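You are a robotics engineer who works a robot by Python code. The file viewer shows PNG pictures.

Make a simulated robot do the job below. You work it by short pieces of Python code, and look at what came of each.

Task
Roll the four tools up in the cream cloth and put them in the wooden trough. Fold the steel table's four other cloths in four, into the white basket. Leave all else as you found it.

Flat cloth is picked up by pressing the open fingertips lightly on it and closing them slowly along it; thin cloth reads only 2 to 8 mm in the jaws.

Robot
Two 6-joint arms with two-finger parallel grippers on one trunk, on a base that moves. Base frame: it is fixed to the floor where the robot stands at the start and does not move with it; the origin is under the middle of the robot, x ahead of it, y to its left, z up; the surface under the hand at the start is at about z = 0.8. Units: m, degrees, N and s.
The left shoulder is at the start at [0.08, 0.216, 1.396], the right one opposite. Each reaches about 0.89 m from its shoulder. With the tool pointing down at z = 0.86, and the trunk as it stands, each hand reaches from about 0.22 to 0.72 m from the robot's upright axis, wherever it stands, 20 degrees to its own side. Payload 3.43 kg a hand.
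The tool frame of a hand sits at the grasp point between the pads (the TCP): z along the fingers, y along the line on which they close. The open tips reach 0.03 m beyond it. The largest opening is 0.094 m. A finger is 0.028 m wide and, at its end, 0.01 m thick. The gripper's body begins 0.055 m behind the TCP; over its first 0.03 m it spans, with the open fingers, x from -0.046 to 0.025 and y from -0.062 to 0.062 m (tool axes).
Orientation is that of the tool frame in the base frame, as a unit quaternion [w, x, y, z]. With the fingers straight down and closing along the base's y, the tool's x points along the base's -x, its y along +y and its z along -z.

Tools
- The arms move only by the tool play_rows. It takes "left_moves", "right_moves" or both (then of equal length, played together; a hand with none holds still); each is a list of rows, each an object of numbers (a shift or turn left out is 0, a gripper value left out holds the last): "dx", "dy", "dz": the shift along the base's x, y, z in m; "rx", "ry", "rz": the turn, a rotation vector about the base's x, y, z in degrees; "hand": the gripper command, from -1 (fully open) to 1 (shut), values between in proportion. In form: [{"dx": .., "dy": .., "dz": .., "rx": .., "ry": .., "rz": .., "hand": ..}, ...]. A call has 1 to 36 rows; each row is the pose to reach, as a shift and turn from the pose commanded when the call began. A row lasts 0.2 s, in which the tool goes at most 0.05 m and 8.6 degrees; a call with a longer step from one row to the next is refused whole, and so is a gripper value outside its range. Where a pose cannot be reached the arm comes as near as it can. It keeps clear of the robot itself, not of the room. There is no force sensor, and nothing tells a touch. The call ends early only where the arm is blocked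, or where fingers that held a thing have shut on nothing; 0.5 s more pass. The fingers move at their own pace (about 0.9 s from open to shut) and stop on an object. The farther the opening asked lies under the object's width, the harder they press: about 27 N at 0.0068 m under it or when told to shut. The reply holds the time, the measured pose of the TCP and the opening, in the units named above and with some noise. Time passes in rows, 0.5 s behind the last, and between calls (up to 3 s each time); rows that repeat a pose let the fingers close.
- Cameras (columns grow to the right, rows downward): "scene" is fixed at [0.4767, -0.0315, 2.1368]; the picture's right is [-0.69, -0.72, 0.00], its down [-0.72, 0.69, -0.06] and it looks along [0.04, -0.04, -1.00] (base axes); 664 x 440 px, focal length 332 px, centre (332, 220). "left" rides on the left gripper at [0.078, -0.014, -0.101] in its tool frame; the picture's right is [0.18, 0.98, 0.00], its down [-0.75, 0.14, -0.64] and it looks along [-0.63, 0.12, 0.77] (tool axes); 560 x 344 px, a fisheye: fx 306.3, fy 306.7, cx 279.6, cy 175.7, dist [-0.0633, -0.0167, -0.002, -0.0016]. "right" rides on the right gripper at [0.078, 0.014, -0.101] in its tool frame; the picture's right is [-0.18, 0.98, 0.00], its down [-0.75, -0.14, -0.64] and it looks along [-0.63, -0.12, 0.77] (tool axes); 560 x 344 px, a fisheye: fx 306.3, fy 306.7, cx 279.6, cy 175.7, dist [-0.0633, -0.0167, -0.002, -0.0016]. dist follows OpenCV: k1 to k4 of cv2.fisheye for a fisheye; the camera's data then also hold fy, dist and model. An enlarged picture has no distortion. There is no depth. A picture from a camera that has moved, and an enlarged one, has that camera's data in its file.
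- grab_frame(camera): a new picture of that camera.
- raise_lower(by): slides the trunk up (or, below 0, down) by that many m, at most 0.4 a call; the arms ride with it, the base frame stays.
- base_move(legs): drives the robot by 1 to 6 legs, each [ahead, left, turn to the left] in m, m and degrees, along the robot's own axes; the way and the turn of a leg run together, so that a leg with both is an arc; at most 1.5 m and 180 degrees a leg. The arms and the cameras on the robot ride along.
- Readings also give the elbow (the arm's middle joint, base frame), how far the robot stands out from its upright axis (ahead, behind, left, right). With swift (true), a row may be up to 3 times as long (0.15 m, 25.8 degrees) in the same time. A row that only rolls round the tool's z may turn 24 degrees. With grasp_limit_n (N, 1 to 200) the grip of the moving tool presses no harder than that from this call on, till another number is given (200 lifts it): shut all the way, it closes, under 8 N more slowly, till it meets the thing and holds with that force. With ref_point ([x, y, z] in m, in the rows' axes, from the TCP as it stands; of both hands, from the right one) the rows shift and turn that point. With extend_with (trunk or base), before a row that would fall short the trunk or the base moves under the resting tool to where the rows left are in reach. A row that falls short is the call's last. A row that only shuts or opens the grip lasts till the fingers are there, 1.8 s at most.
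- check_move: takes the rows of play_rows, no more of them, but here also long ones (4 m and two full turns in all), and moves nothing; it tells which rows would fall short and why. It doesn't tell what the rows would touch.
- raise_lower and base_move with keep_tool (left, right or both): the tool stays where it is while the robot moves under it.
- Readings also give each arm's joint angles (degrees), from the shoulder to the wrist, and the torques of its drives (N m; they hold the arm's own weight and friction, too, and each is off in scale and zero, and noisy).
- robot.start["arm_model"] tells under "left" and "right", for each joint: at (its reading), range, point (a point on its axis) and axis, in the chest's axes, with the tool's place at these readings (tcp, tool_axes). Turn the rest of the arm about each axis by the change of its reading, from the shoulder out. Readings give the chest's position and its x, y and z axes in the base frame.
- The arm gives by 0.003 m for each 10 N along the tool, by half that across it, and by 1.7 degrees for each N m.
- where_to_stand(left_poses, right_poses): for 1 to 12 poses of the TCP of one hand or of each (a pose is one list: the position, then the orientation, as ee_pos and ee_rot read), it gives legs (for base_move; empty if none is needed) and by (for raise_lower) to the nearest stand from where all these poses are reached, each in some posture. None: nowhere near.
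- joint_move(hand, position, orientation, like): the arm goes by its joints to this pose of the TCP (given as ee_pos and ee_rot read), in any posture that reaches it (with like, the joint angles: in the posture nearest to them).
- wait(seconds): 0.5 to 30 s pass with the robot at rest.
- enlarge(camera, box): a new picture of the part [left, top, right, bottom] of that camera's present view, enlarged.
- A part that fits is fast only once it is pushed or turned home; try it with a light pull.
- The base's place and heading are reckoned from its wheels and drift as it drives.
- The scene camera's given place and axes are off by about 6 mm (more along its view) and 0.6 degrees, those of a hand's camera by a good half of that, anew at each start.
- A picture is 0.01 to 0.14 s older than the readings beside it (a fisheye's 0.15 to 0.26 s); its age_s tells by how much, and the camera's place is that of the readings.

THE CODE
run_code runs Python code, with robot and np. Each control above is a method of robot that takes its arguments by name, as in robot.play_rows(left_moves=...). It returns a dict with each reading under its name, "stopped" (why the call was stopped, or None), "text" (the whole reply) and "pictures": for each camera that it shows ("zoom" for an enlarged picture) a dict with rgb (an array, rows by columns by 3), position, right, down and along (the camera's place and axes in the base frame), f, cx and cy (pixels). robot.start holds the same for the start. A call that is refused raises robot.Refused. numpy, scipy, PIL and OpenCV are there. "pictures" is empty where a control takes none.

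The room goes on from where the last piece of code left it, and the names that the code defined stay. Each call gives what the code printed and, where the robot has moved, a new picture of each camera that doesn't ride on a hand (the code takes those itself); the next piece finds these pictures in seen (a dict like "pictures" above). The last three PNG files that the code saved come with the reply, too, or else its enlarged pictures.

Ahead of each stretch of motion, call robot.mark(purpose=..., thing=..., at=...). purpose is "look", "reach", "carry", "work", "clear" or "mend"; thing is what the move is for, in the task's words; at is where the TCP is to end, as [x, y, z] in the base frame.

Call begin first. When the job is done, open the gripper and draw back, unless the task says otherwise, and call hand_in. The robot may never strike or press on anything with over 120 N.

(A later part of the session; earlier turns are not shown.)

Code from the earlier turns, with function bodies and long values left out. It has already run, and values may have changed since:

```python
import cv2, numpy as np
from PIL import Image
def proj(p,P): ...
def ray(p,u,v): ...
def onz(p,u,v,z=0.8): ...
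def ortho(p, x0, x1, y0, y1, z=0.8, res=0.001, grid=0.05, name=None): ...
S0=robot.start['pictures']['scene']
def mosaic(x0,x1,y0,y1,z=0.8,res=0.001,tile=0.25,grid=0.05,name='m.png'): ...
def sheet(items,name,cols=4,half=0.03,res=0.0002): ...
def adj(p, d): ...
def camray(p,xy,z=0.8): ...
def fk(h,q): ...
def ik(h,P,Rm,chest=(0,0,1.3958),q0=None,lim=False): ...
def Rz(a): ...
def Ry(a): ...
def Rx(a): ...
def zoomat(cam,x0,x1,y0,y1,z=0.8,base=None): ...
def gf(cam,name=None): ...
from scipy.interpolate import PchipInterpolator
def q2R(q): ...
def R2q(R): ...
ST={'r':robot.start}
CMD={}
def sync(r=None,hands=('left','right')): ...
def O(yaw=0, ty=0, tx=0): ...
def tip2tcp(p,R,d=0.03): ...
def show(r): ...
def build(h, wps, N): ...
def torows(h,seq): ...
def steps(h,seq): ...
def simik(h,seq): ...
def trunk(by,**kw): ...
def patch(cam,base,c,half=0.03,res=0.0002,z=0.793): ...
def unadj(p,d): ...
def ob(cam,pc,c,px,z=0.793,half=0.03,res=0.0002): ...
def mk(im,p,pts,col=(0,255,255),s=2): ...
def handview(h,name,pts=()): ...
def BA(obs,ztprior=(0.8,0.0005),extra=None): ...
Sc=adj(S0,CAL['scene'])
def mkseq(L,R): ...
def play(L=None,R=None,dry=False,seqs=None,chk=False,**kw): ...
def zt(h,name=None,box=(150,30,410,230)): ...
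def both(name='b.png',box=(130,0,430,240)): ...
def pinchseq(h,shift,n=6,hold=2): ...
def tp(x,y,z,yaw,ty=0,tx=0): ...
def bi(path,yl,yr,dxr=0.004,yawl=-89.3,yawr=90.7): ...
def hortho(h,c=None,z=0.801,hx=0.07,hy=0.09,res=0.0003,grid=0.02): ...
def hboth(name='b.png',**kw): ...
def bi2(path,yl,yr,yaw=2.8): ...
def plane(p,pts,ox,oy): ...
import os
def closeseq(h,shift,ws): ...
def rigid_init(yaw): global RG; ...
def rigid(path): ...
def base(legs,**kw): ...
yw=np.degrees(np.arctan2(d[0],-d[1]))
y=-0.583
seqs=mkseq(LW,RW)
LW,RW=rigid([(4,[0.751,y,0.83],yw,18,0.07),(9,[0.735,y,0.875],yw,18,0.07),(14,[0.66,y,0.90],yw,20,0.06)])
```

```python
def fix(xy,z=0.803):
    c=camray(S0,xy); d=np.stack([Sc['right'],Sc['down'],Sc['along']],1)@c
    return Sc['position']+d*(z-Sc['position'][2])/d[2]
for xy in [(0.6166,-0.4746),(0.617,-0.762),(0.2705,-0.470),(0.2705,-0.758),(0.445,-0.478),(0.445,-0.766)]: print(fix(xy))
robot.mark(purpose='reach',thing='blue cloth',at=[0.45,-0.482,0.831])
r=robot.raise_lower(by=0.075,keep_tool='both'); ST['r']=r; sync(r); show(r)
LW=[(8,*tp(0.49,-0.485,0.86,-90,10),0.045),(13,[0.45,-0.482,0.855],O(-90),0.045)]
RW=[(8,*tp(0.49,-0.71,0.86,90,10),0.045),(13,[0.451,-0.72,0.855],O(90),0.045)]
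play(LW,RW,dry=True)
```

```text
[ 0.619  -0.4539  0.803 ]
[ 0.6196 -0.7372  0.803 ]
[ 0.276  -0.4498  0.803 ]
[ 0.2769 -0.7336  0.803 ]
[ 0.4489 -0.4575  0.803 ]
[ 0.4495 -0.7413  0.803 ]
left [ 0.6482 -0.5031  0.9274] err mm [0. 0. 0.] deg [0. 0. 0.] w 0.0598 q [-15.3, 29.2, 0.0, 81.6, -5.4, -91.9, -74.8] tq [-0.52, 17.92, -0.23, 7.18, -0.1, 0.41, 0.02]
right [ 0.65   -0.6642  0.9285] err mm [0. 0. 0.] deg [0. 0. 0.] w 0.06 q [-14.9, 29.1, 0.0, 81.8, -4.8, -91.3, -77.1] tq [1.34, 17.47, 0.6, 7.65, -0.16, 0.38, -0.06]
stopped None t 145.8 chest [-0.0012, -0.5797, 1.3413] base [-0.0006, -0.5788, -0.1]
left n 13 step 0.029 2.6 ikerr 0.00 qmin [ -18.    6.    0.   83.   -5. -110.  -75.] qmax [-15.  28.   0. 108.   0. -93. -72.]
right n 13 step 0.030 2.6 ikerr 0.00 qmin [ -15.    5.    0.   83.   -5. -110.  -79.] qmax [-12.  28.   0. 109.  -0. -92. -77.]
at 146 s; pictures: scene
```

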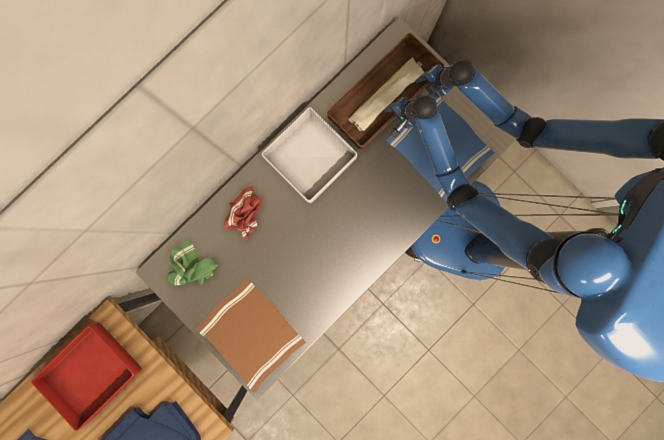

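```python
play(LW,RW)
Lp=gf('left'); Rp=gf('right')
ortho(Lp,0.24,0.66,-0.62,-0.40,z=0.803,res=0.0005,grid=0.02,name='l.png');
ortho(Rp,0.24,0.66,-0.80,-0.58,z=0.803,res=0.0005,grid=0.02,name='r.png');
a=np.array(Image.open('l.png')); b=np.array(Image.open('r.png')); os.remove('l.png'); os.remove('r.png'); Image.fromarray(np.hstack([a,b])).save('b.png')
```

```text
left [ 0.4496 -0.4816  0.8559] err mm [-0.4  0.4  0.9] deg [-0.1 -0.2 -0.2] w 0.0468 q [-17.3, 6.3, 0.0, 104.2, 0.0, -110.2, -72.7] tq [-1.1, 11.86, -0.18, 6.57, -0.02, 0.04, 0.02]
right [ 0.4514 -0.7196  0.8556] err mm [0.4 0.4 0.6] deg [ 0.2  0.  -0.2] w 0.045 q [-11.7, 5.4, 0.0, 105.2, 0.1, -110.6, -78.4] tq [1.33, 9.64, 0.64, 7.89, -0.01, -0.23, -0.07]
stopped None t 148.7 chest [-0.001, -0.5796, 1.3408] base [-0.0006, -0.5788, -0.1]
at 149 s; pictures: scene, b.png
```

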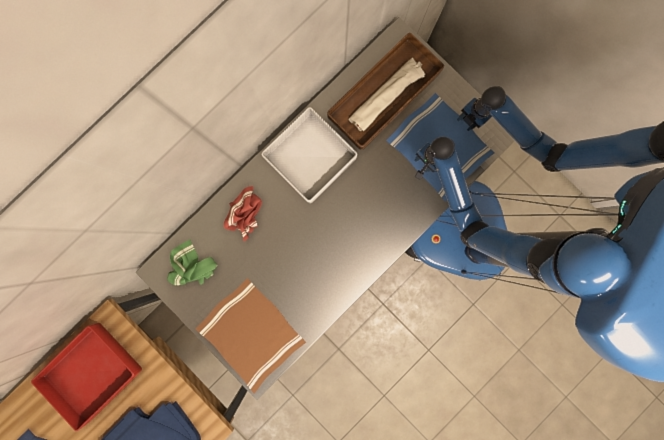

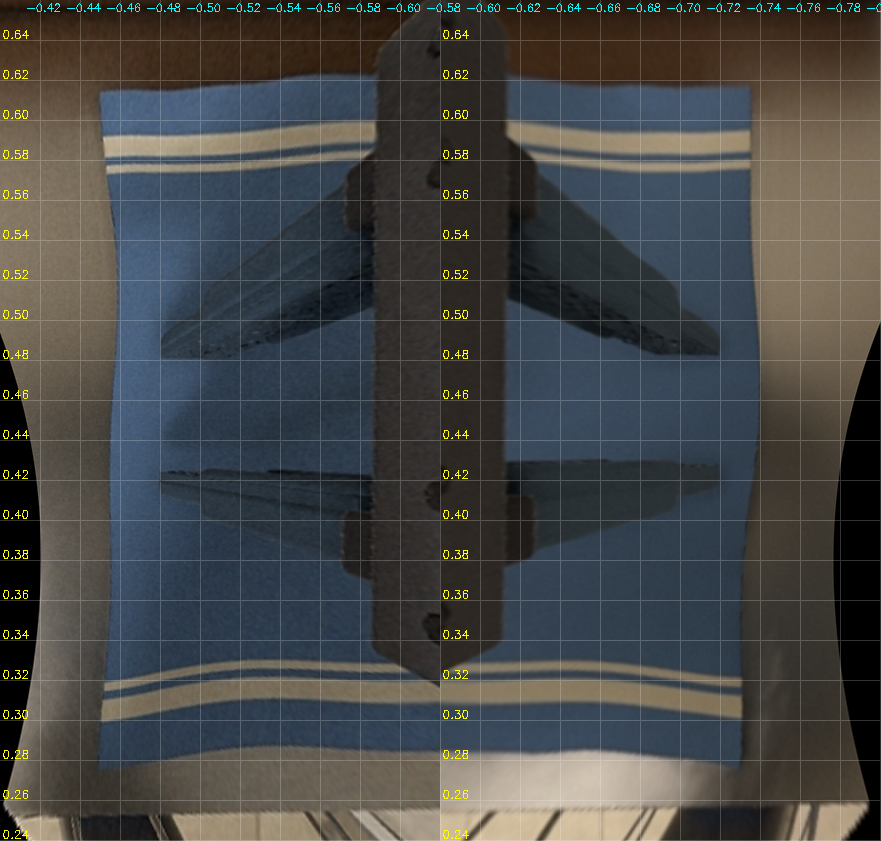

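```python
play([(4,[0.448,-0.48,0.835],None,None),(6,[0.448,-0.48,0.831],None,None)],[(4,[0.448,-0.716,0.835],None,None),(6,[0.448,-0.716,0.831],None,None)])
```

```text
left [ 0.4475 -0.4798  0.832 ] err mm [-0.5  0.2  1. ] deg [-0.1 -0.2 -0.3] w 0.0438 q [-17.1, 5.2, 0.0, 101.2, 0.0, -106.1, -72.8] tq [-0.8, 11.2, -0.28, 6.86, -0.05, 0.0, -0.03]
right [ 0.4479 -0.7163  0.8322] err mm [-0.1 -0.3  1.2] deg [ 0.2  0.  -0.2] w 0.045 q [-12.3, 4.2, 0.0, 102.4, 0.1, -106.6, -77.8] tq [1.28, 9.38, 1.06, 7.98, -0.04, -0.09, -0.08]
stopped None t 150.5 chest [-0.0013, -0.5797, 1.3408] base [-0.0006, -0.5788, -0.1]
at 151 s; pictures: scene
```

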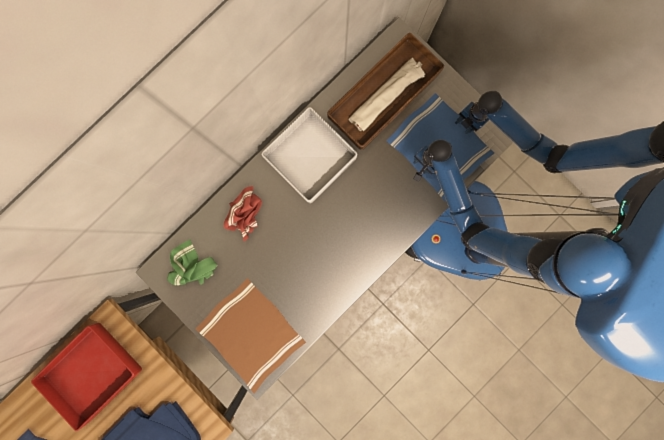

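```python
robot.mark(purpose='work',thing='blue cloth: fold in half',at=[0.448,-0.48,0.83])
def pinch(hands,dz=0.0,shifts=None,n=7):
    seqs={}
    for h in hands:
        c=CMD[h]; p0=c['p']+[0,0,dz]; sh=np.array((shifts or {}).get(h,[0,0,0]),float); s=[(p0,c['R'],c['w'])] if dz else []
        for k in range(1,n+1): s.append((p0+sh*max(0,k-0.7)/(n-0.7),c['R'],c['w']*(1-k/n)))
        s.append(s[-1]); seqs[h]=s
    return play(seqs=seqs)
pinch(('left','right'),dz=-0.0012)
both('a.png',box=(130,0,430,240))
```

```text
left [ 0.4478 -0.4801  0.8316] err mm [-0.2 -0.1  1.8] deg [ 0.1 -0.4 -0.2] w 0.0024 q [-17.3, 5.2, 0.0, 101.0, -0.2, -105.9, -72.8] tq [-0.74, 10.01, -0.39, 5.99, 0.03, -0.09, -0.04]
right [ 0.4481 -0.7159  0.8318] err mm [0.1 0.1 2. ] deg [-0.2 -0.2 -0.2] w 0.0025 q [-12.5, 4.2, 0.0, 102.3, -0.3, -106.3, -77.7] tq [1.27, 9.46, 0.07, 7.78, 0.06, -0.15, -0.07]
stopped None t 153.6 chest [-0.0017, -0.5797, 1.3408] base [-0.0006, -0.5788, -0.1]
at 154 s; pictures: scene, a.png
```

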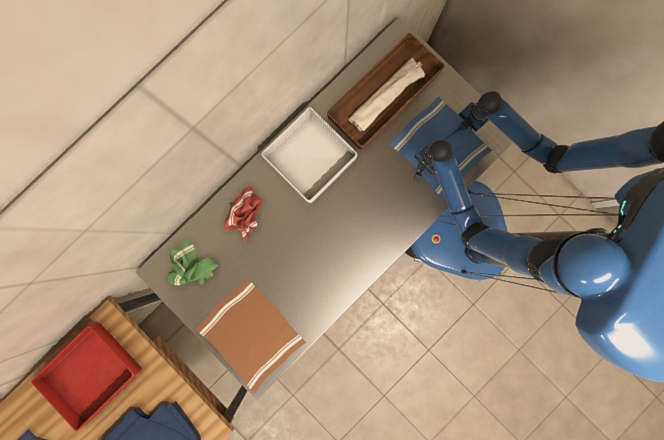

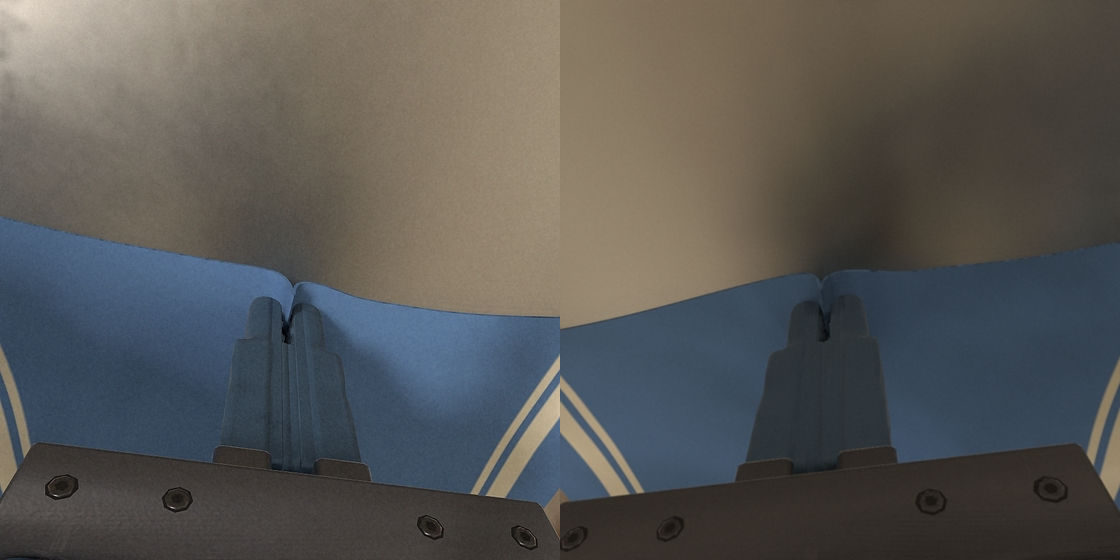

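```python
c=rigid_init(0.0); print(c)
LW,RW=rigid([(4,[0.449,c[1],0.835],0,8,None),(9,[0.455,c[1],0.915],0,28,None),(14,[0.465,c[1],0.98],0,42,None)])
play(LW,RW,dry=True); play(LW,RW)
both('a.png',box=(60,0,500,260))
p=zoomat('scene',0.3,0.62,-0.78,-0.4,0.9); Image.fromarray(p['rgb']).save('m.png')
```

```text
[ 0.448  -0.598   0.7998]
left n 14 step 0.017 4.5 ikerr 0.00 qmin [ -27.   -7.    0.  101.  -18. -106.  -73.] qmax [-17.   5.   0. 138.  -0. -92. -70.]
right n 14 step 0.017 4.5 ikerr 0.00 qmin [ -19.   -9.    0.  103.  -13. -106.  -78.] qmax [-12.   4.   0. 140.  -0. -90. -76.]
left [ 0.4449 -0.4797  1.0018] err mm [-0.   0.3 -0.5] deg [ 0.1 -0.2 -0.3] w 0.0024 q [-26.6, -7.6, 0.0, 137.9, -17.5, -91.2, -70.2] tq [-0.72, 6.3, -0.42, 6.81, -0.31, 0.76, -0.02]
right [ 0.4451 -0.7152  1.0017] err mm [ 0.2  0.8 -0.6] deg [0.1 0.1 0.1] w 0.0025 q [-19.4, -9.4, 0.0, 139.6, -12.5, -89.9, -75.5] tq [1.66, 5.99, 0.62, 7.85, -0.16, 0.61, -0.06]
stopped None t 157.5 chest [-0.0012, -0.5797, 1.3408] base [-0.0006, -0.5788, -0.1]
at 158 s; pictures: scene, a.png, m.png
```

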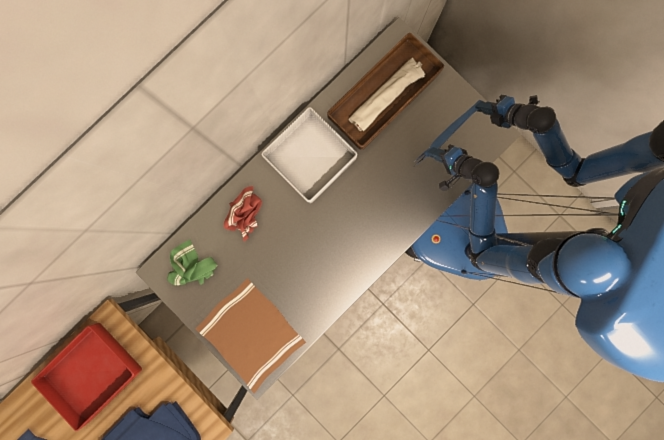

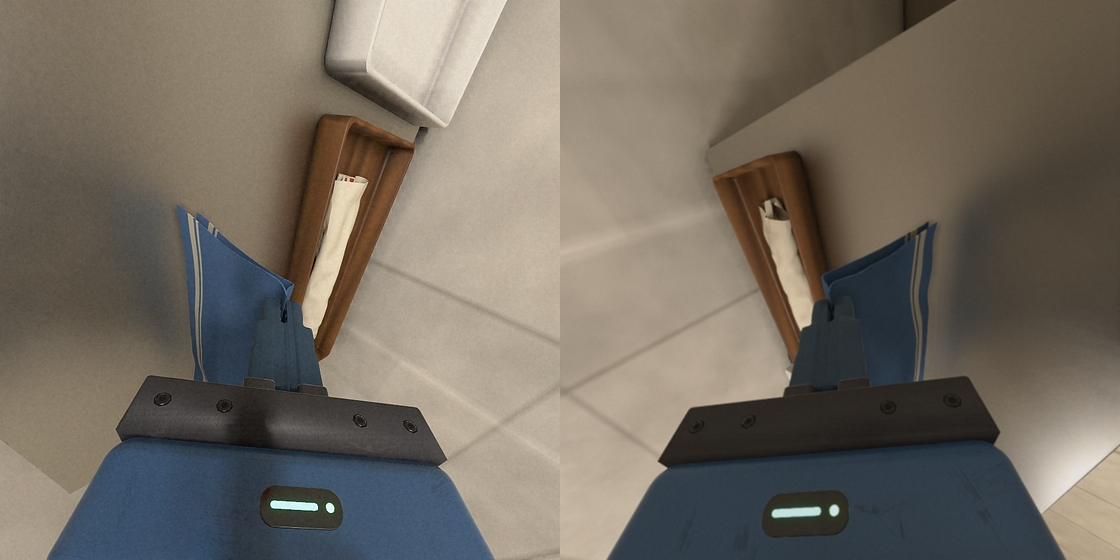

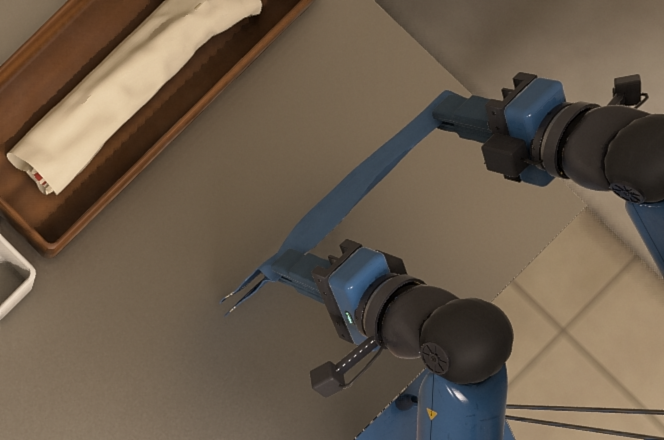

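```python
def laypath(cf,al,D,zf=0.811,t0=10,ty0=45,ty1=35):
    u=np.array([np.cos(np.radians(al)),np.sin(np.radians(al)),0]); cf=np.array([cf[0],cf[1],0.])
    zb=zf-0.011
    P=lambda a,z: cf+u*a+[0,0,z]
    return [(t0,P(D+0.012,zb+D+0.022),al,ty0,None),(t0+4,P(0.66*D,zb+0.76*D),al,ty0-2,None),(t0+8,P(0.28*D,zb+0.34*D+0.003),al,(ty0+ty1)/2-2,None),(t0+12,P(0,zf),al,ty1,None)]
LW,RW=rigid(laypath((0.399,-0.506),45,0.151,ty0=47))
play(LW,RW,dry=True,chk=True)
```

```text
left n 22 step 0.027 6.7 ikerr 0.00 qmin [-47. -24.   0. 122. -43. -98. -69.] qmax [-15.  -8.   0. 139. -18. -92.  -3.]
right n 22 step 0.039 6.7 ikerr 0.00 qmin [ -27.   -9.    0.  101.  -12.  -90. -116.] qmax [-20.  19.   0. 139.  16. -70. -76.]
every row is in reach
at 158 s; pictures: scene
```

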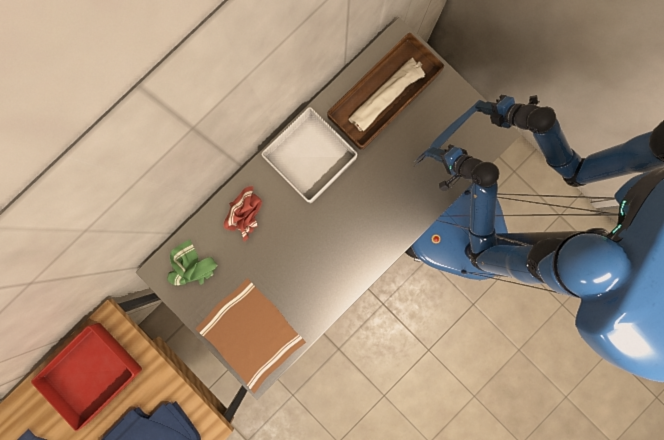

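```python
RGS={}
def rigid_init(yaw,ty=0):
    global RG
    tips={h:CMD[h]['p']+CMD[h]['R'][:,2]*0.03 for h in CMD}; c=(tips['left']+tips['right'])/2; F=Rz(yaw)@Ry(-ty)
    RG={h:[F.T@(CMD[h]['p']-c),F.T@CMD[h]['R']] for h in CMD}; RGS['s']=np.r_[c,yaw,ty,0.0]; return c
def rseq(path):
    # path rows: (t,c,yaw,ty,w[,spread])
    s=1.0
    while True:
        T=[0]+[p[0]*s for p in path]; N=int(np.ceil(T[-1]-1e-9))
        V=[RGS['s']]
        for p in path: V.append(np.r_[p[1],p[2],p[3],p[5] if len(p)>5 else V[-1][5]])
        f=PchipInterpolator([-1]+T+[N+1],np.array([V[0]]+V+[V[-1]]))
        seqs={}
        for h in RG:
            W=[CMD[h]['w']]
            for p in path: W.append(W[-1] if p[4] is None else p[4])
            seqs[h]=[]
            for k in range(1,N+1):
                v=f(k); F=Rz(v[3])@Ry(-v[4]); off=RG[h][0]+np.array([0,v[5]*(0.5 if h=='left' else -0.5),0])
                seqs[h].append((v[:3]+F@off,F@RG[h][1],float(np.interp(k,T,W))))
        if all(steps(h,q)[0]<0.0485 and steps(h,q)[1]<8.4 for h,q in seqs.items()): return seqs,V[-1]
        s*=1.04
def rplay(path,dry=False,**kw):
    seqs,v=rseq(path); r=play(seqs=seqs,dry=dry,**kw)
    if not dry: RGS['s']=v
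    return r
c=rigid_init(0,42)
path=laypath((0.399,-0.506),45,0.151,ty0=47,t0=13); path.insert(1,(14,)+path[0][1:]); path=path[:2]+[(p[0]+1,)+p[1:] for p in path[2:]]
rplay(path,dry=True); rplay(path)
both('a.png',box=(60,0,500,260))
mosaic(0.25,0.66,-0.68,-0.26,z=0.805,res=0.0005,grid=0.05,name='m.png');
```

```text
left n 26 step 0.028 5.2 ikerr 0.00 qmin [-47. -24.   0. 122. -43. -98. -69.] qmax [-15.  -8.   0. 141. -18. -91.  -3.]
right n 26 step 0.031 5.2 ikerr 0.00 qmin [ -27.   -9.    0.  101.  -12.  -90. -116.] qmax [-20.  19.   0. 139.  16. -70. -76.]
left [ 0.3031 -0.435   0.8354] err mm [-0.3 -0.3 -0.2] deg [ 0.3 -0.1 -0.1] w 0.0024 q [-47.6, -23.6, 0.0, 121.9, -35.6, -98.4, -2.7] tq [-0.28, 1.13, -0.26, 7.24, -0.64, 0.12, -0.1]
right [ 0.4699 -0.601   0.8352] err mm [-0.4  0.6 -0.4] deg [ 0.2  0.1 -0.3] w 0.0024 q [-20.0, -4.3, 0.0, 105.7, 15.2, -69.7, -116.1] tq [0.99, 8.82, 0.67, 8.97, 0.27, 0.44, -0.11]
stopped None t 163.6 chest [-0.0013, -0.5796, 1.3408] base [-0.0006, -0.5788, -0.1]
at 164 s; pictures: scene, a.png, m.png
```

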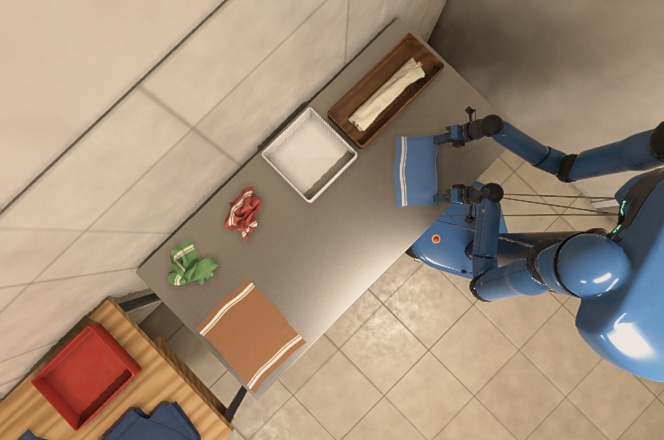

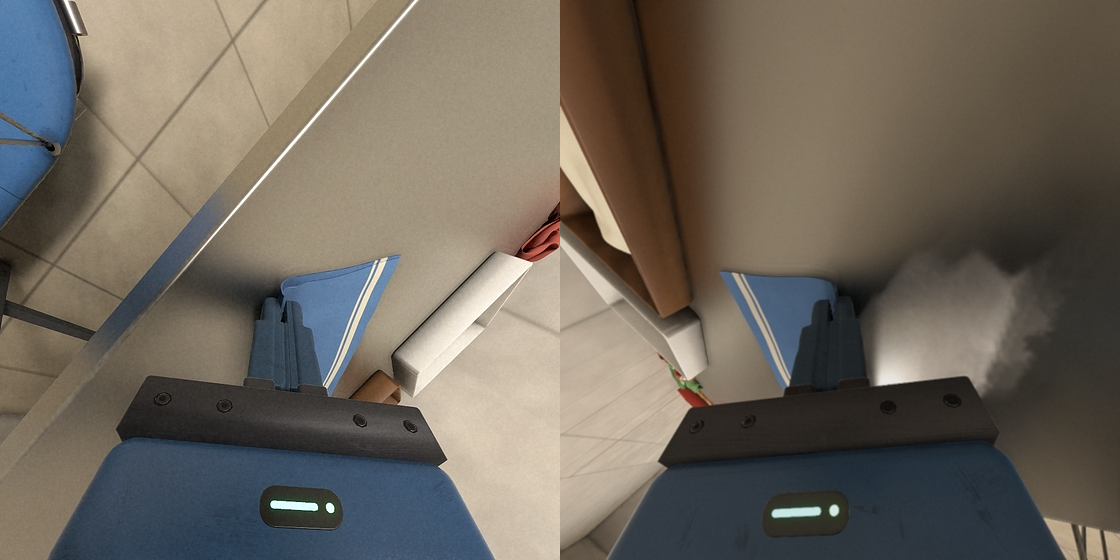

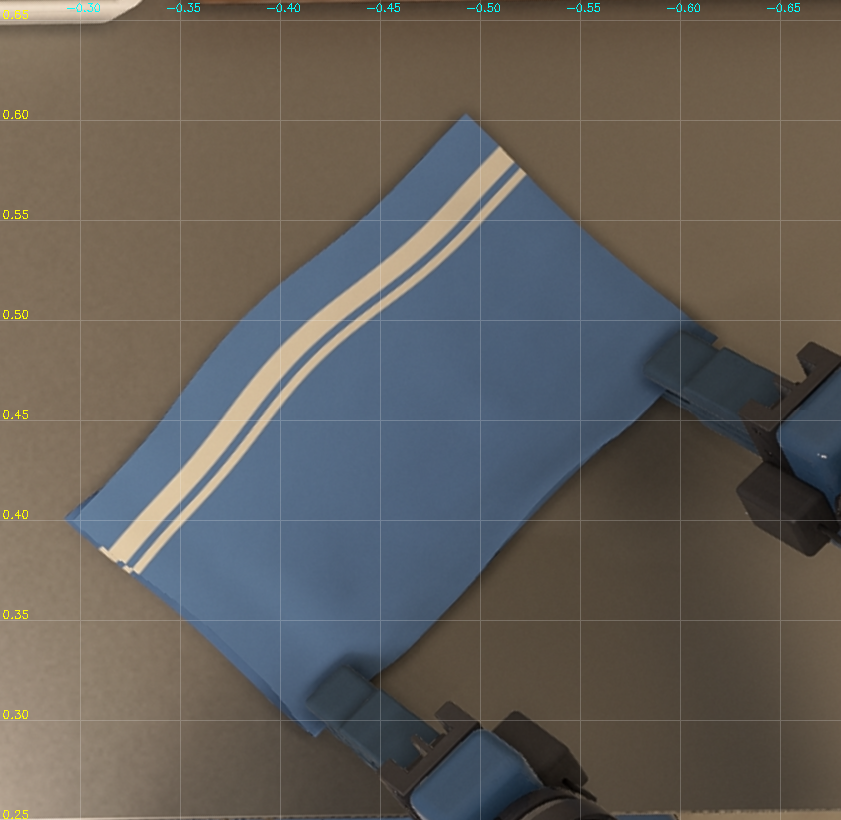

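```python
Lu=handview('left','l.png')
robot.mark(purpose='clear',thing='blue cloth',at=[0.28,-0.46,0.875])
cf=RGS['s'][:3].copy(); u=np.array([.7071,.7071,0])
rplay([(1,cf+[0,0,0.002],45,35,0.014),(2,cf+[0,0,0.004],45,35,0.014),(5,cf-u*0.022+[0,0,0.018],45,35,0.016),(8,cf-u*0.026+[0,0,0.05],45,30,0.025)])
mosaic(0.25,0.66,-0.68,-0.26,z=0.805,res=0.0005,grid=0.05,name='m.png');
both('a.png',box=(130,0,430,240))
```

```text
left [ 0.2864 -0.4513  0.8873] err mm [-0.2  0.3  0.3] deg [ 0.2 -0.4 -0.2] w 0.025 q [-50.0, -22.4, 0.0, 132.1, -32.4, -109.4, -6.0] tq [-0.64, 1.93, -0.35, 6.92, -0.61, 0.06, 0.02]
right [ 0.4534 -0.618   0.8869] err mm [-0.   0.4 -0.1] deg [ 0.1 -0.1 -0.2] w 0.0253 q [-19.4, -3.8, 0.0, 116.3, 12.6, -85.1, -113.7] tq [0.77, 7.42, 0.71, 8.47, 0.27, 0.46, 0.04]
stopped None t 166.2 chest [-0.0012, -0.5797, 1.3408] base [-0.0006, -0.5788, -0.1]
at 166 s; pictures: scene, l.png, m.png, a.png
```

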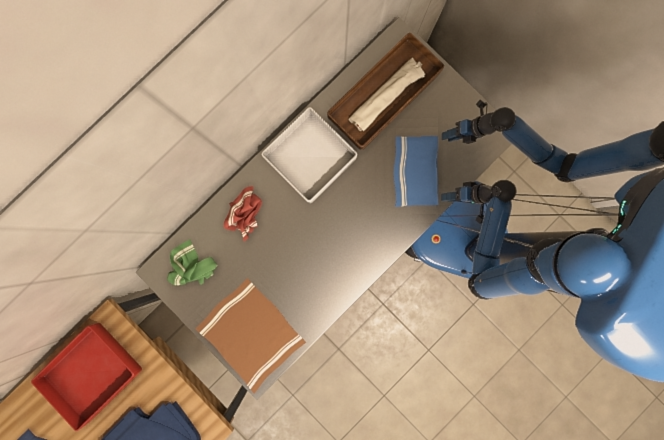

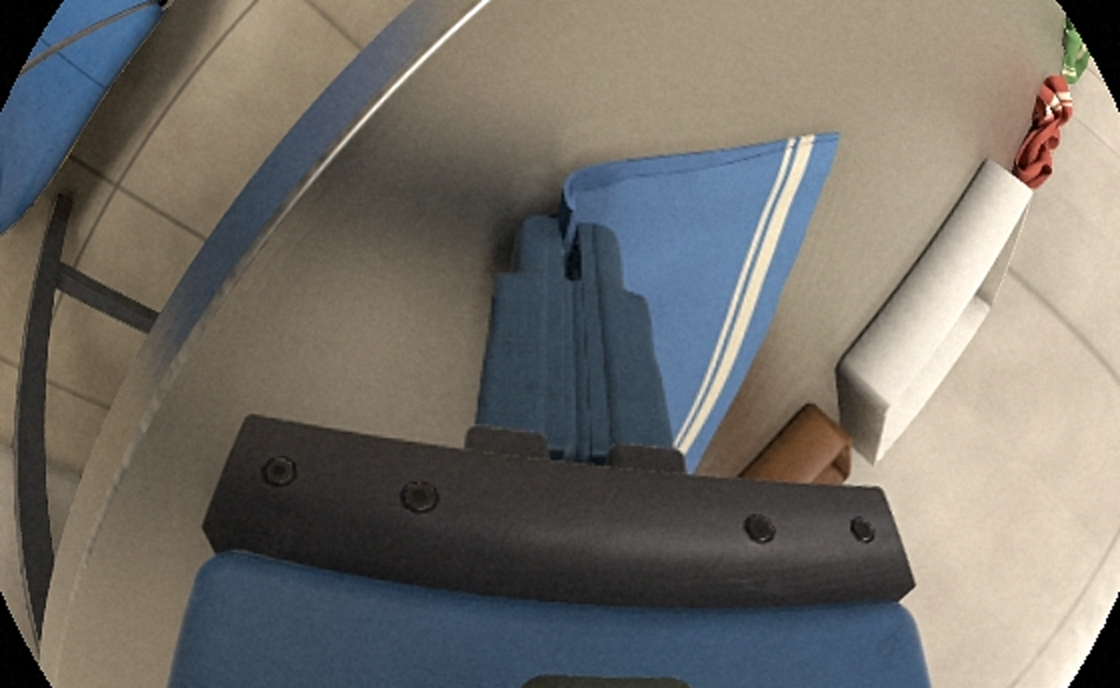

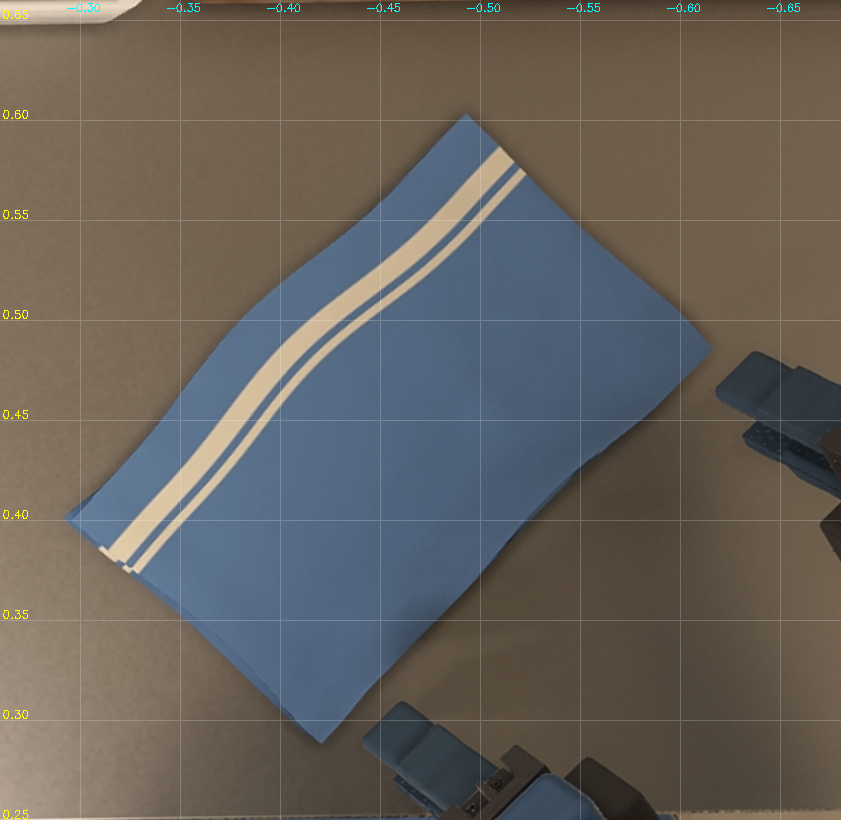

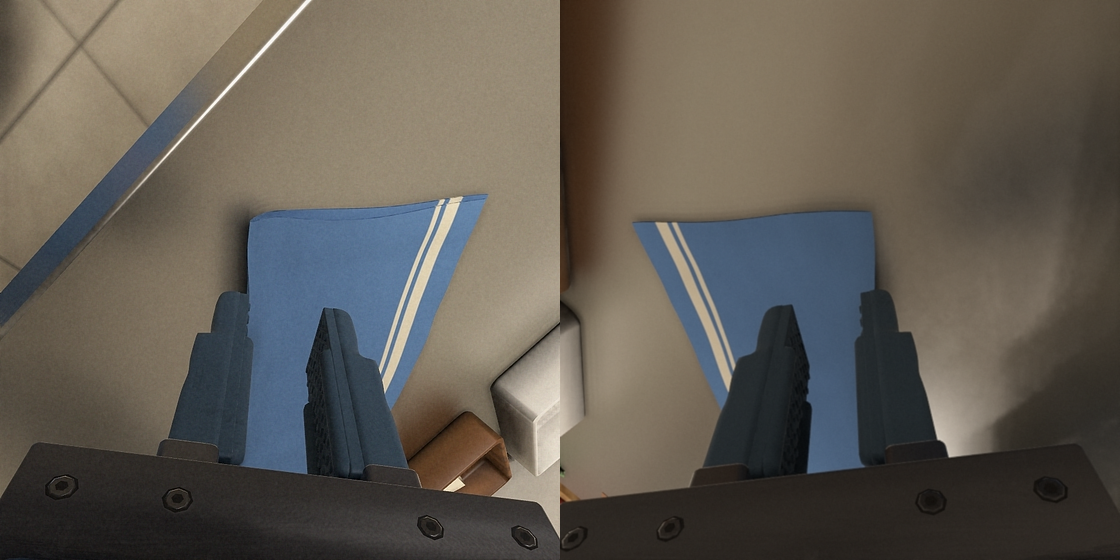

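```python
def second(corners,inset=(0.021,0.022)):
    A,B,C,D=[np.array(c,float) for c in corners]   # A-B one long edge, D-C the other (A,D same end)
    ctr=(A+B+C+D)/4; la=(B-A)+(C-D); la/=np.linalg.norm(la); n=np.array([-la[1],la[0]])
    if n[1]<0: n=-n
    m=(A+B)/2-(C+D)/2; m/=np.linalg.norm(m); m*=np.sign(m@n); n=(n*3+m); n/=np.linalg.norm(n)
    hw=abs(((A+B)/2-(C+D)/2)@n)/2
    al=np.degrees(np.arctan2(n[1],n[0]))-90
    return ctr+n*(hw-inset[0]),ctr-n*(hw-inset[1]),al,(np.linalg.norm(B-A)+np.linalg.norm(C-D))/2,2*hw
pl,pr,al,Ln,Wd=second([(0.401,-0.2935),(0.603,-0.493),(0.486,-0.6155),(0.2885,-0.421)],(0.019,0.021)); print(pl,pr,al,Ln,Wd)
robot.mark(purpose='reach',thing='blue cloth',at=[*pl,0.8312])
LW=[(8,[0.42,-0.39,0.875],O(-90,10),0.04),(16,[*pl,0.856],O(-90+al),0.05)]
RW=[(8,[0.43,-0.58,0.872],O(90,8),0.04),(16,[*pr,0.856],O(90+al),0.05)]
play(LW,RW,dry=True,chk=True)
```

```text
[ 0.4904 -0.4085] [ 0.4002 -0.5016] -44.09017741170732 0.28055142581483256 0.16962256402000503
left n 16 step 0.025 8.1 ikerr 0.00 qmin [ -48.  -22.    0.   99.  -31. -109. -128.] qmax [ -4.  10.   0. 133.   1. -99.  -9.]
right n 16 step 0.014 8.2 ikerr 0.00 qmin [ -43.   -4.    0.   94.   -5. -109. -112.] qmax [-20.  14.   0. 116.  12. -86.  -4.]
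every row is in reach
at 166 s; pictures: scene
```

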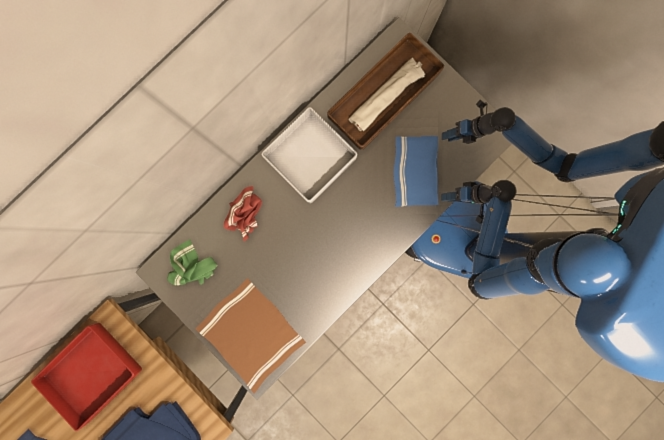

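```python
play(LW,RW)
def hv2(x0,x1,y0,y1,z=0.804,res=0.0006,name='b.png'):
    ims=[]
    for h in ('left','right'):
        p=gf(h); ortho(p,x0,x1,y0,y1,z=z,res=res,grid=0.05,name='_t.png'); im=np.array(Image.open('_t.png')); os.remove('_t.png')
        r=ST['r']; P=np.array(r[h+'_ee_pos']); R=q2R(r[h+'_ee_rot']); w=r[h+'_grip_width']
        for sg in (1,-1):
            pts=[P+R@np.array([a,sg*(w/2+b),0.03]) for a,b in ((-.012,0),(.012,0),(.012,.01),(-.012,.01))]
            q=np.array([[(y1-t[1])/res,(x1-t[0])/res] for t in pts]).round().astype(np.int32); cv2.polylines(im,[q],True,(255,0,255),1)
        ims.append(im)
    Image.fromarray(np.hstack(ims)).save(name)
hv2(0.26,0.63,-0.65,-0.27)
```

```text
left [ 0.4908 -0.4088  0.8556] err mm [ 0.4 -0.3 -0.4] deg [-0.4 -0.  -0. ] w 0.049 q [-5.8, 10.3, 0.0, 99.0, 0.3, -109.2, -127.9] tq [-0.66, 12.2, 0.04, 7.53, 0.03, 0.09, 0.04]
right [ 0.4005 -0.5009  0.8558] err mm [ 0.3  0.7 -0.2] deg [ 0.  -0.1 -0. ] w 0.0504 q [-42.7, 14.0, 0.0, 94.0, -0.1, -107.9, -3.4] tq [1.75, 12.79, 0.63, 8.24, 0.06, -0.13, -0.1]
stopped None t 170.0 chest [-0.0011, -0.5797, 1.3408] base [-0.0006, -0.5788, -0.1]
at 170 s; pictures: scene, b.png
```

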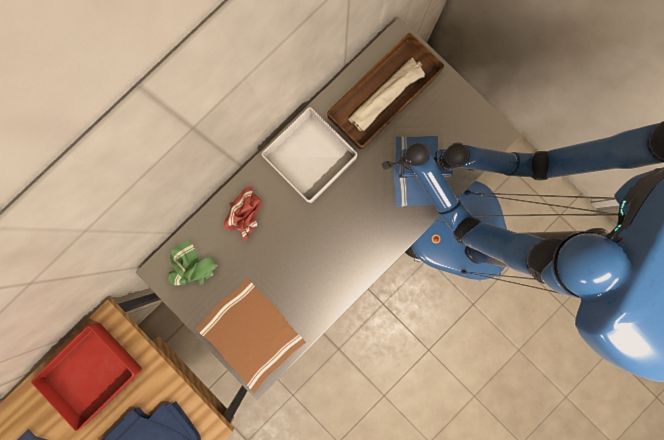

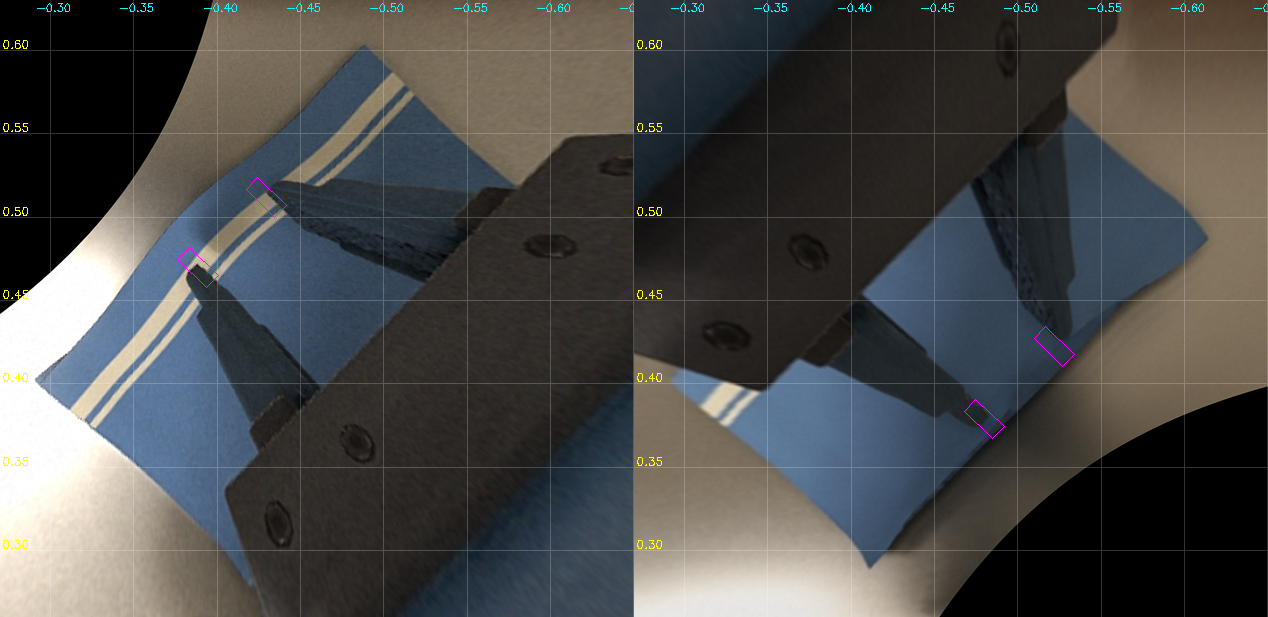

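```python
d=np.array([-0.001,0.0025])
play([(4,[*(pl+d),0.837],None,None),(6,[*(pl+d),0.8312],None,None)],[(4,[*(pr+d),0.837],None,None),(6,[*(pr+d),0.8312],None,None)])
robot.mark(purpose='work',thing='blue cloth: fold in four',at=[*pl,0.8312])
pinch(('left','right'),n=8)
both('a.png',box=(130,0,430,240))
```

```text
left [ 0.4894 -0.4063  0.8329] err mm [-0.  -0.3  1.7] deg [-0.3 -0.1  0.1] w 0.049 q [-5.4, 9.4, 0.0, 96.0, 0.3, -105.2, -128.2] tq [-0.87, 11.41, -0.41, 6.0, -0.04, 0.12, 0.05]
right [ 0.3992 -0.4984  0.8324] err mm [-0.   0.7  1.2] deg [ 0.  -0.1 -0. ] w 0.0503 q [-43.1, 13.5, 0.0, 90.4, -0.1, -103.8, -3.2] tq [0.81, 11.17, 0.41, 5.89, 0.15, 0.11, -0.11]
stopped None t 171.4 chest [-0.0017, -0.5798, 1.341] base [-0.0006, -0.5788, -0.1]
left [ 0.489  -0.4064  0.8333] err mm [-0.4 -0.4  2.1] deg [-0.3 -0.2 -0.1] w 0.0054 q [-5.5, 9.2, 0.0, 96.4, 0.3, -105.2, -128.4] tq [-0.54, 11.49, -0.28, 6.85, -0.18, -0.03, 0.03]
right [ 0.3989 -0.4982  0.8326] err mm [-0.3  0.9  1.4] deg [-0.1 -0.  -0. ] w 0.0067 q [-43.1, 13.6, 0.0, 90.4, -0.1, -104.0, -3.1] tq [0.95, 12.63, 0.54, 7.56, -0.06, -0.21, -0.06]
stopped stopped in row 7 (right hand): the held thing left the tool; the commanded pose is now the measured one t 175.8 chest [-0.0012, -0.5796, 1.3407] base [-0.0006, -0.5788, -0.1]
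clock: 175.8
left_ee_pos: [0.489, -0.4064, 0.8333]
left_ee_rot: [0.003, 0.921, 0.389, 0.001]
left_grip_width: 0.0054
left_joint angles: [-5.5, 9.2, 0.0, 96.4, 0.3, -105.2, -128.4]
left_joint torques: [-0.54, 11.49, -0.28, 6.85, -0.18, -0.03, 0.03]
left_elbow: [0.174, -0.374, 0.989]
right_ee_pos: [0.3989, -0.4982, 0.8326]
right_ee_rot: [0.0, -0.39, 0.921, -0.001]
right_grip_width: 0.0067
right_joint angles: [-43.1, 13.6, 0.0, 90.4, -0.1, -104.0, -3.1]
right_joint torques: [0.95, 12.63, 0.54, 7.56, -0.06, -0.21, -0.06]
right_elbow: [0.166, -0.713, 0.997]
left joints allow a turn about the tool's z of: [40.0, -300.0]
right joints allow a turn about the tool's z of: [170.0, -160.0]
trunk travel left (down, up): [-0.672, 0.168]
robot x, y, heading: [-0.0006, -0.5788, -0.1]
stands out: [0.55, 0.33, 0.34, 0.34]
chest position: [-0.0012, -0.5796, 1.3407]
chest axes: [[1.0, -0.0045, -0.0001], [0.0045, 1.0, -0.0001], [0.0001, 0.0001, 1.0]]
stopped in row 7 (right hand): the held thing left the tool; the commanded pose is now the measured one
Traceback (most recent call last):
  File "code62", line 5, in <module>
    pinch(('left','right'),n=8)
    ~~~~~^^^^^^^^^^^^^^^^^^^^^^
  File "code55", line 9, in pinch
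    return play(seqs=seqs)
  File "code20", line 27, in play
    if r['stopped']: print(r['text']); raise RuntimeError('stopped')
                                       ^^^^^^^^^^^^^^^^^^^^^^^^^^^^^
RuntimeError: stopped
at 176 s; pictures: scene
```

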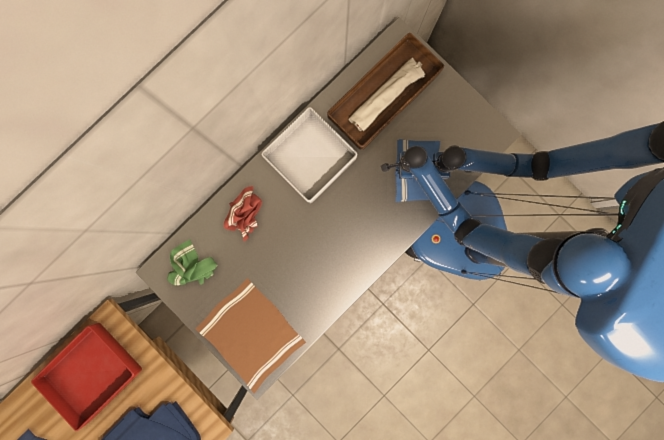

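```python
sync(); CMD['left']['w']=CMD['right']['w']=0.006
play([(1,None,None,0.0)],[(1,None,None,0.0)])
both('a.png',box=(170,30,390,210))
def pinch(hands,dz=0.0,shifts=None,stepw=0.008,last=0.016):
    seqs={}; n=max(1,int(round((max(CMD[h]['w'] for h in hands)-last)/stepw)))
    for h in hands:
        c=CMD[h]; p0=c['p']+[0,0,dz]; sh=np.array((shifts or {}).get(h,[0,0,0]),float); s=[(p0,c['R'],c['w'])] if dz else []
        ws=list(np.linspace(c['w'],last,n+1)[1:])+[0.0]
        for k,w in enumerate(ws):
            s.append((p0+sh*(1-(w+(0.004 if w else 0.002))/c['w'])+[0,0,0.00002*(k%2)],c['R'],float(w)))
        s.append(s[-1]); seqs[h]=s
    return play(seqs=seqs)
```

```text
left [ 0.4888 -0.4065  0.8337] err mm [-0.2 -0.1  0.4] deg [-0.1 -0.  -0. ] w 0.0025 q [-5.5, 9.2, 0.0, 96.4, 0.3, -105.3, -128.4] tq [-0.67, 12.17, -0.06, 6.7, -0.09, 0.11, 0.0]
right [ 0.399  -0.4982  0.8328] err mm [0.1 0.  0.2] deg [0. 0. 0.] w 0.0034 q [-43.1, 13.6, 0.0, 90.4, -0.1, -104.0, -3.1] tq [1.52, 12.48, 0.56, 7.46, 0.07, -0.26, -0.16]
stopped None t 176.6 chest [-0.0014, -0.5796, 1.3408] base [-0.0006, -0.5788, -0.1]
at 177 s; pictures: scene, a.png
```

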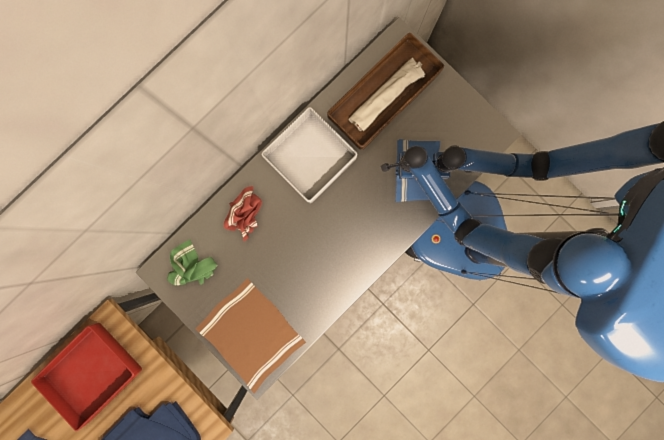

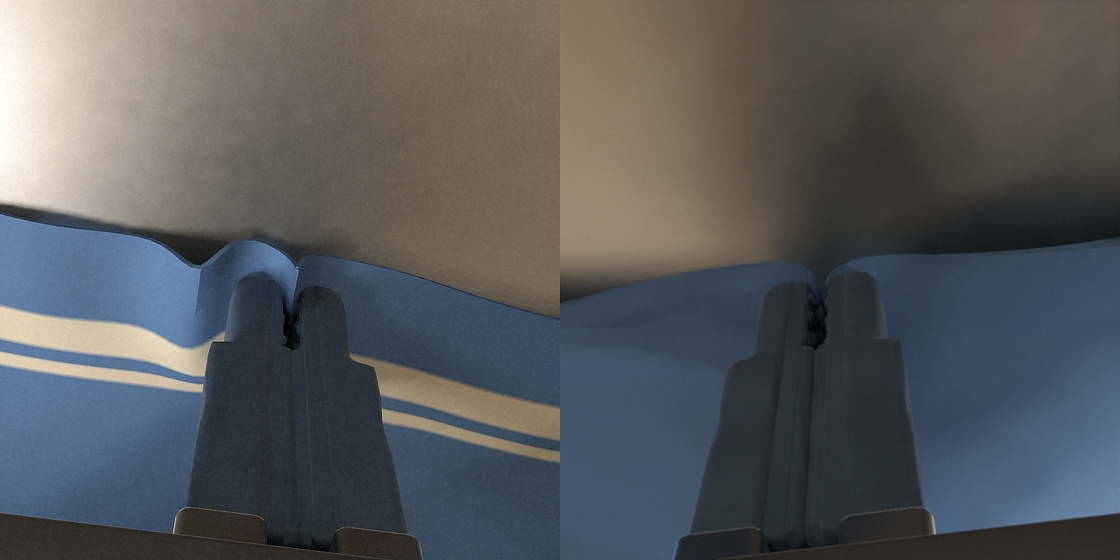

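```python
both('a.png',box=(40,0,520,260))
a=zt('left',box=(190,90,320,160))['rgb']; b=zt('right',box=(230,90,330,160))['rgb']; Image.fromarray(np.hstack([a,b])).save('b.png')
mosaic(0.25,0.66,-0.68,-0.26,z=0.805,res=0.0005,grid=0.05,name='m.png');
```

```text
at 177 s; pictures: a.png, b.png, m.png
```

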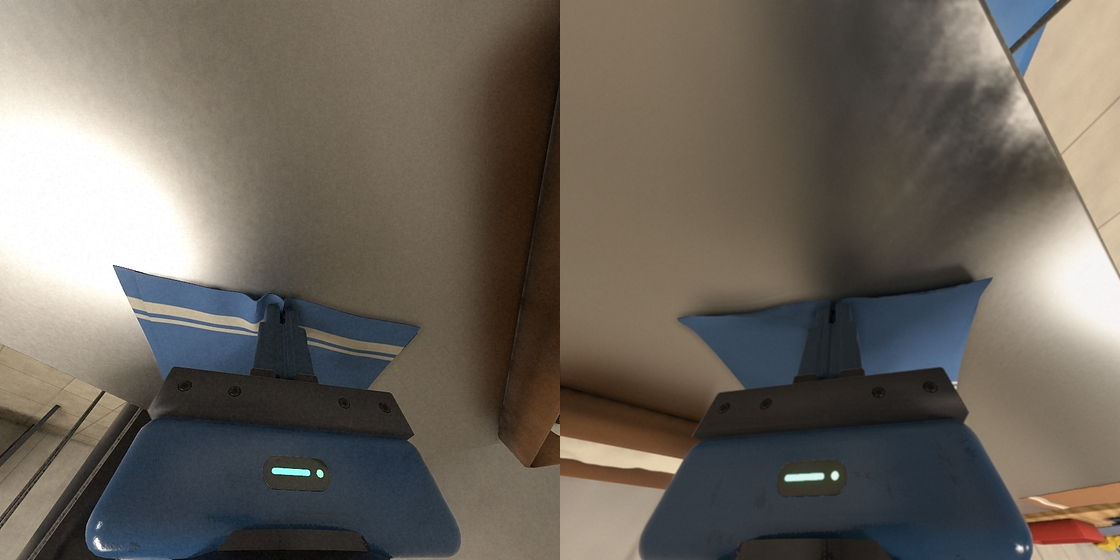

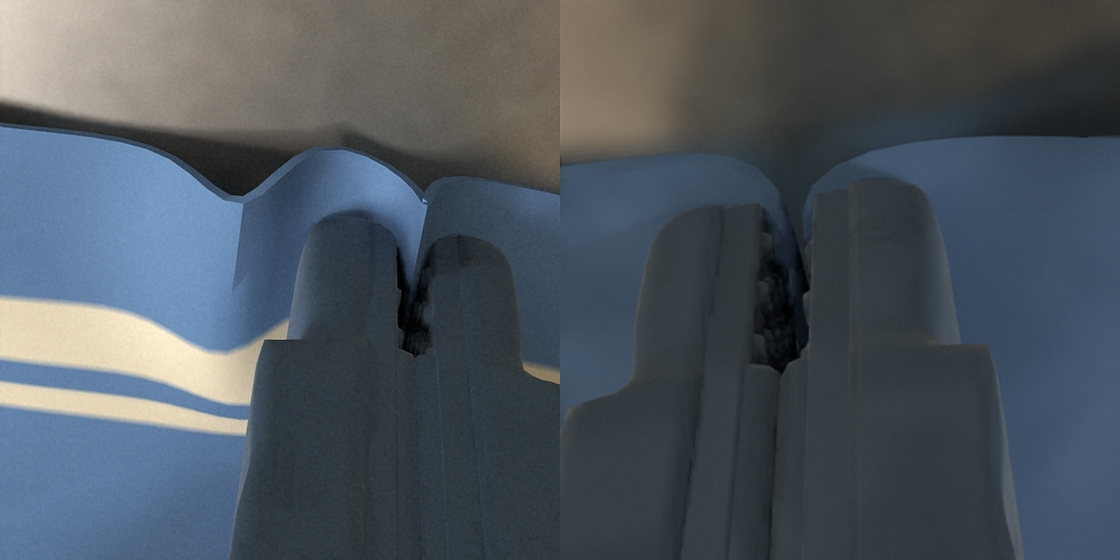

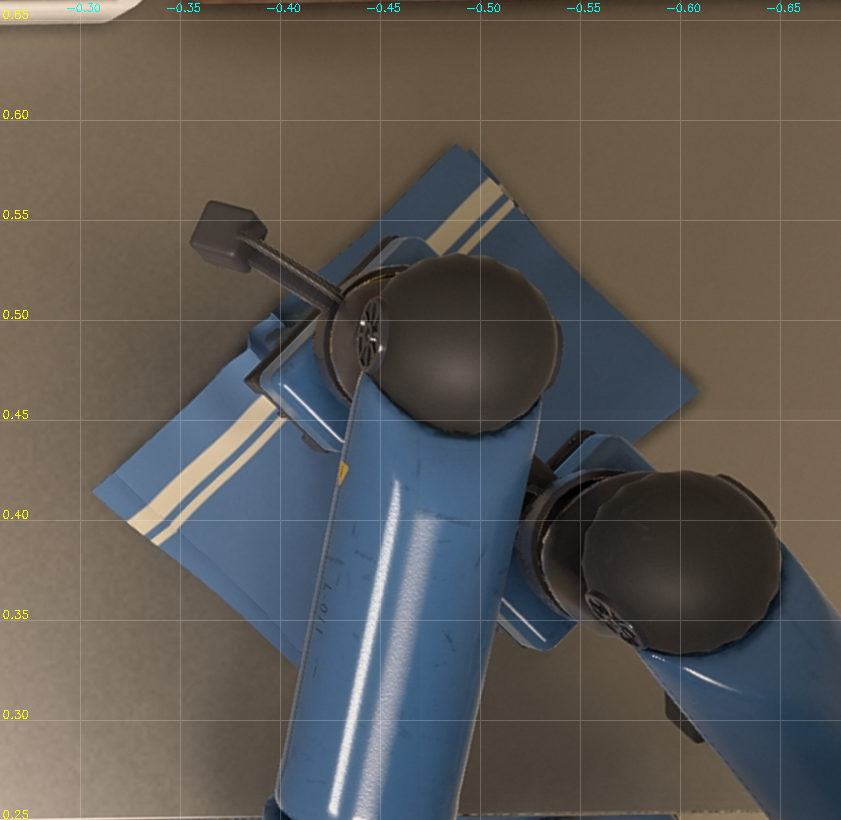

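```python
c=rigid_init(al); print(c)
rplay([(5,c+[0,0,0.04],al,10,None)])
both('a.png',box=(110,0,450,240))
mosaic(0.25,0.66,-0.68,-0.26,z=0.81,res=0.0005,grid=0.05,name='m.png');
```

```text
[ 0.444  -0.4524  0.803 ]
left [ 0.4852 -0.4026  0.8725] err mm [-0.   0.1 -0.4] deg [ 0.   0.  -0.1] w 0.0025 q [-1.7, 5.7, 0.0, 107.4, 7.2, -105.3, -130.0] tq [-0.95, 11.74, -0.04, 6.92, 0.05, 0.27, 0.01]
right [ 0.3956 -0.4945  0.872 ] err mm [ 0.4  0.1 -0.1] deg [ 0.1 -0.4 -0. ] w 0.0034 q [-48.5, 14.4, 0.0, 95.7, -11.0, -110.0, -1.5] tq [1.29, 12.77, 0.73, 8.22, -0.11, -0.15, -0.14]
stopped None t 178.0 chest [-0.0013, -0.5796, 1.3408] base [-0.0006, -0.5788, -0.1]
at 178 s; pictures: scene, a.png, m.png
```

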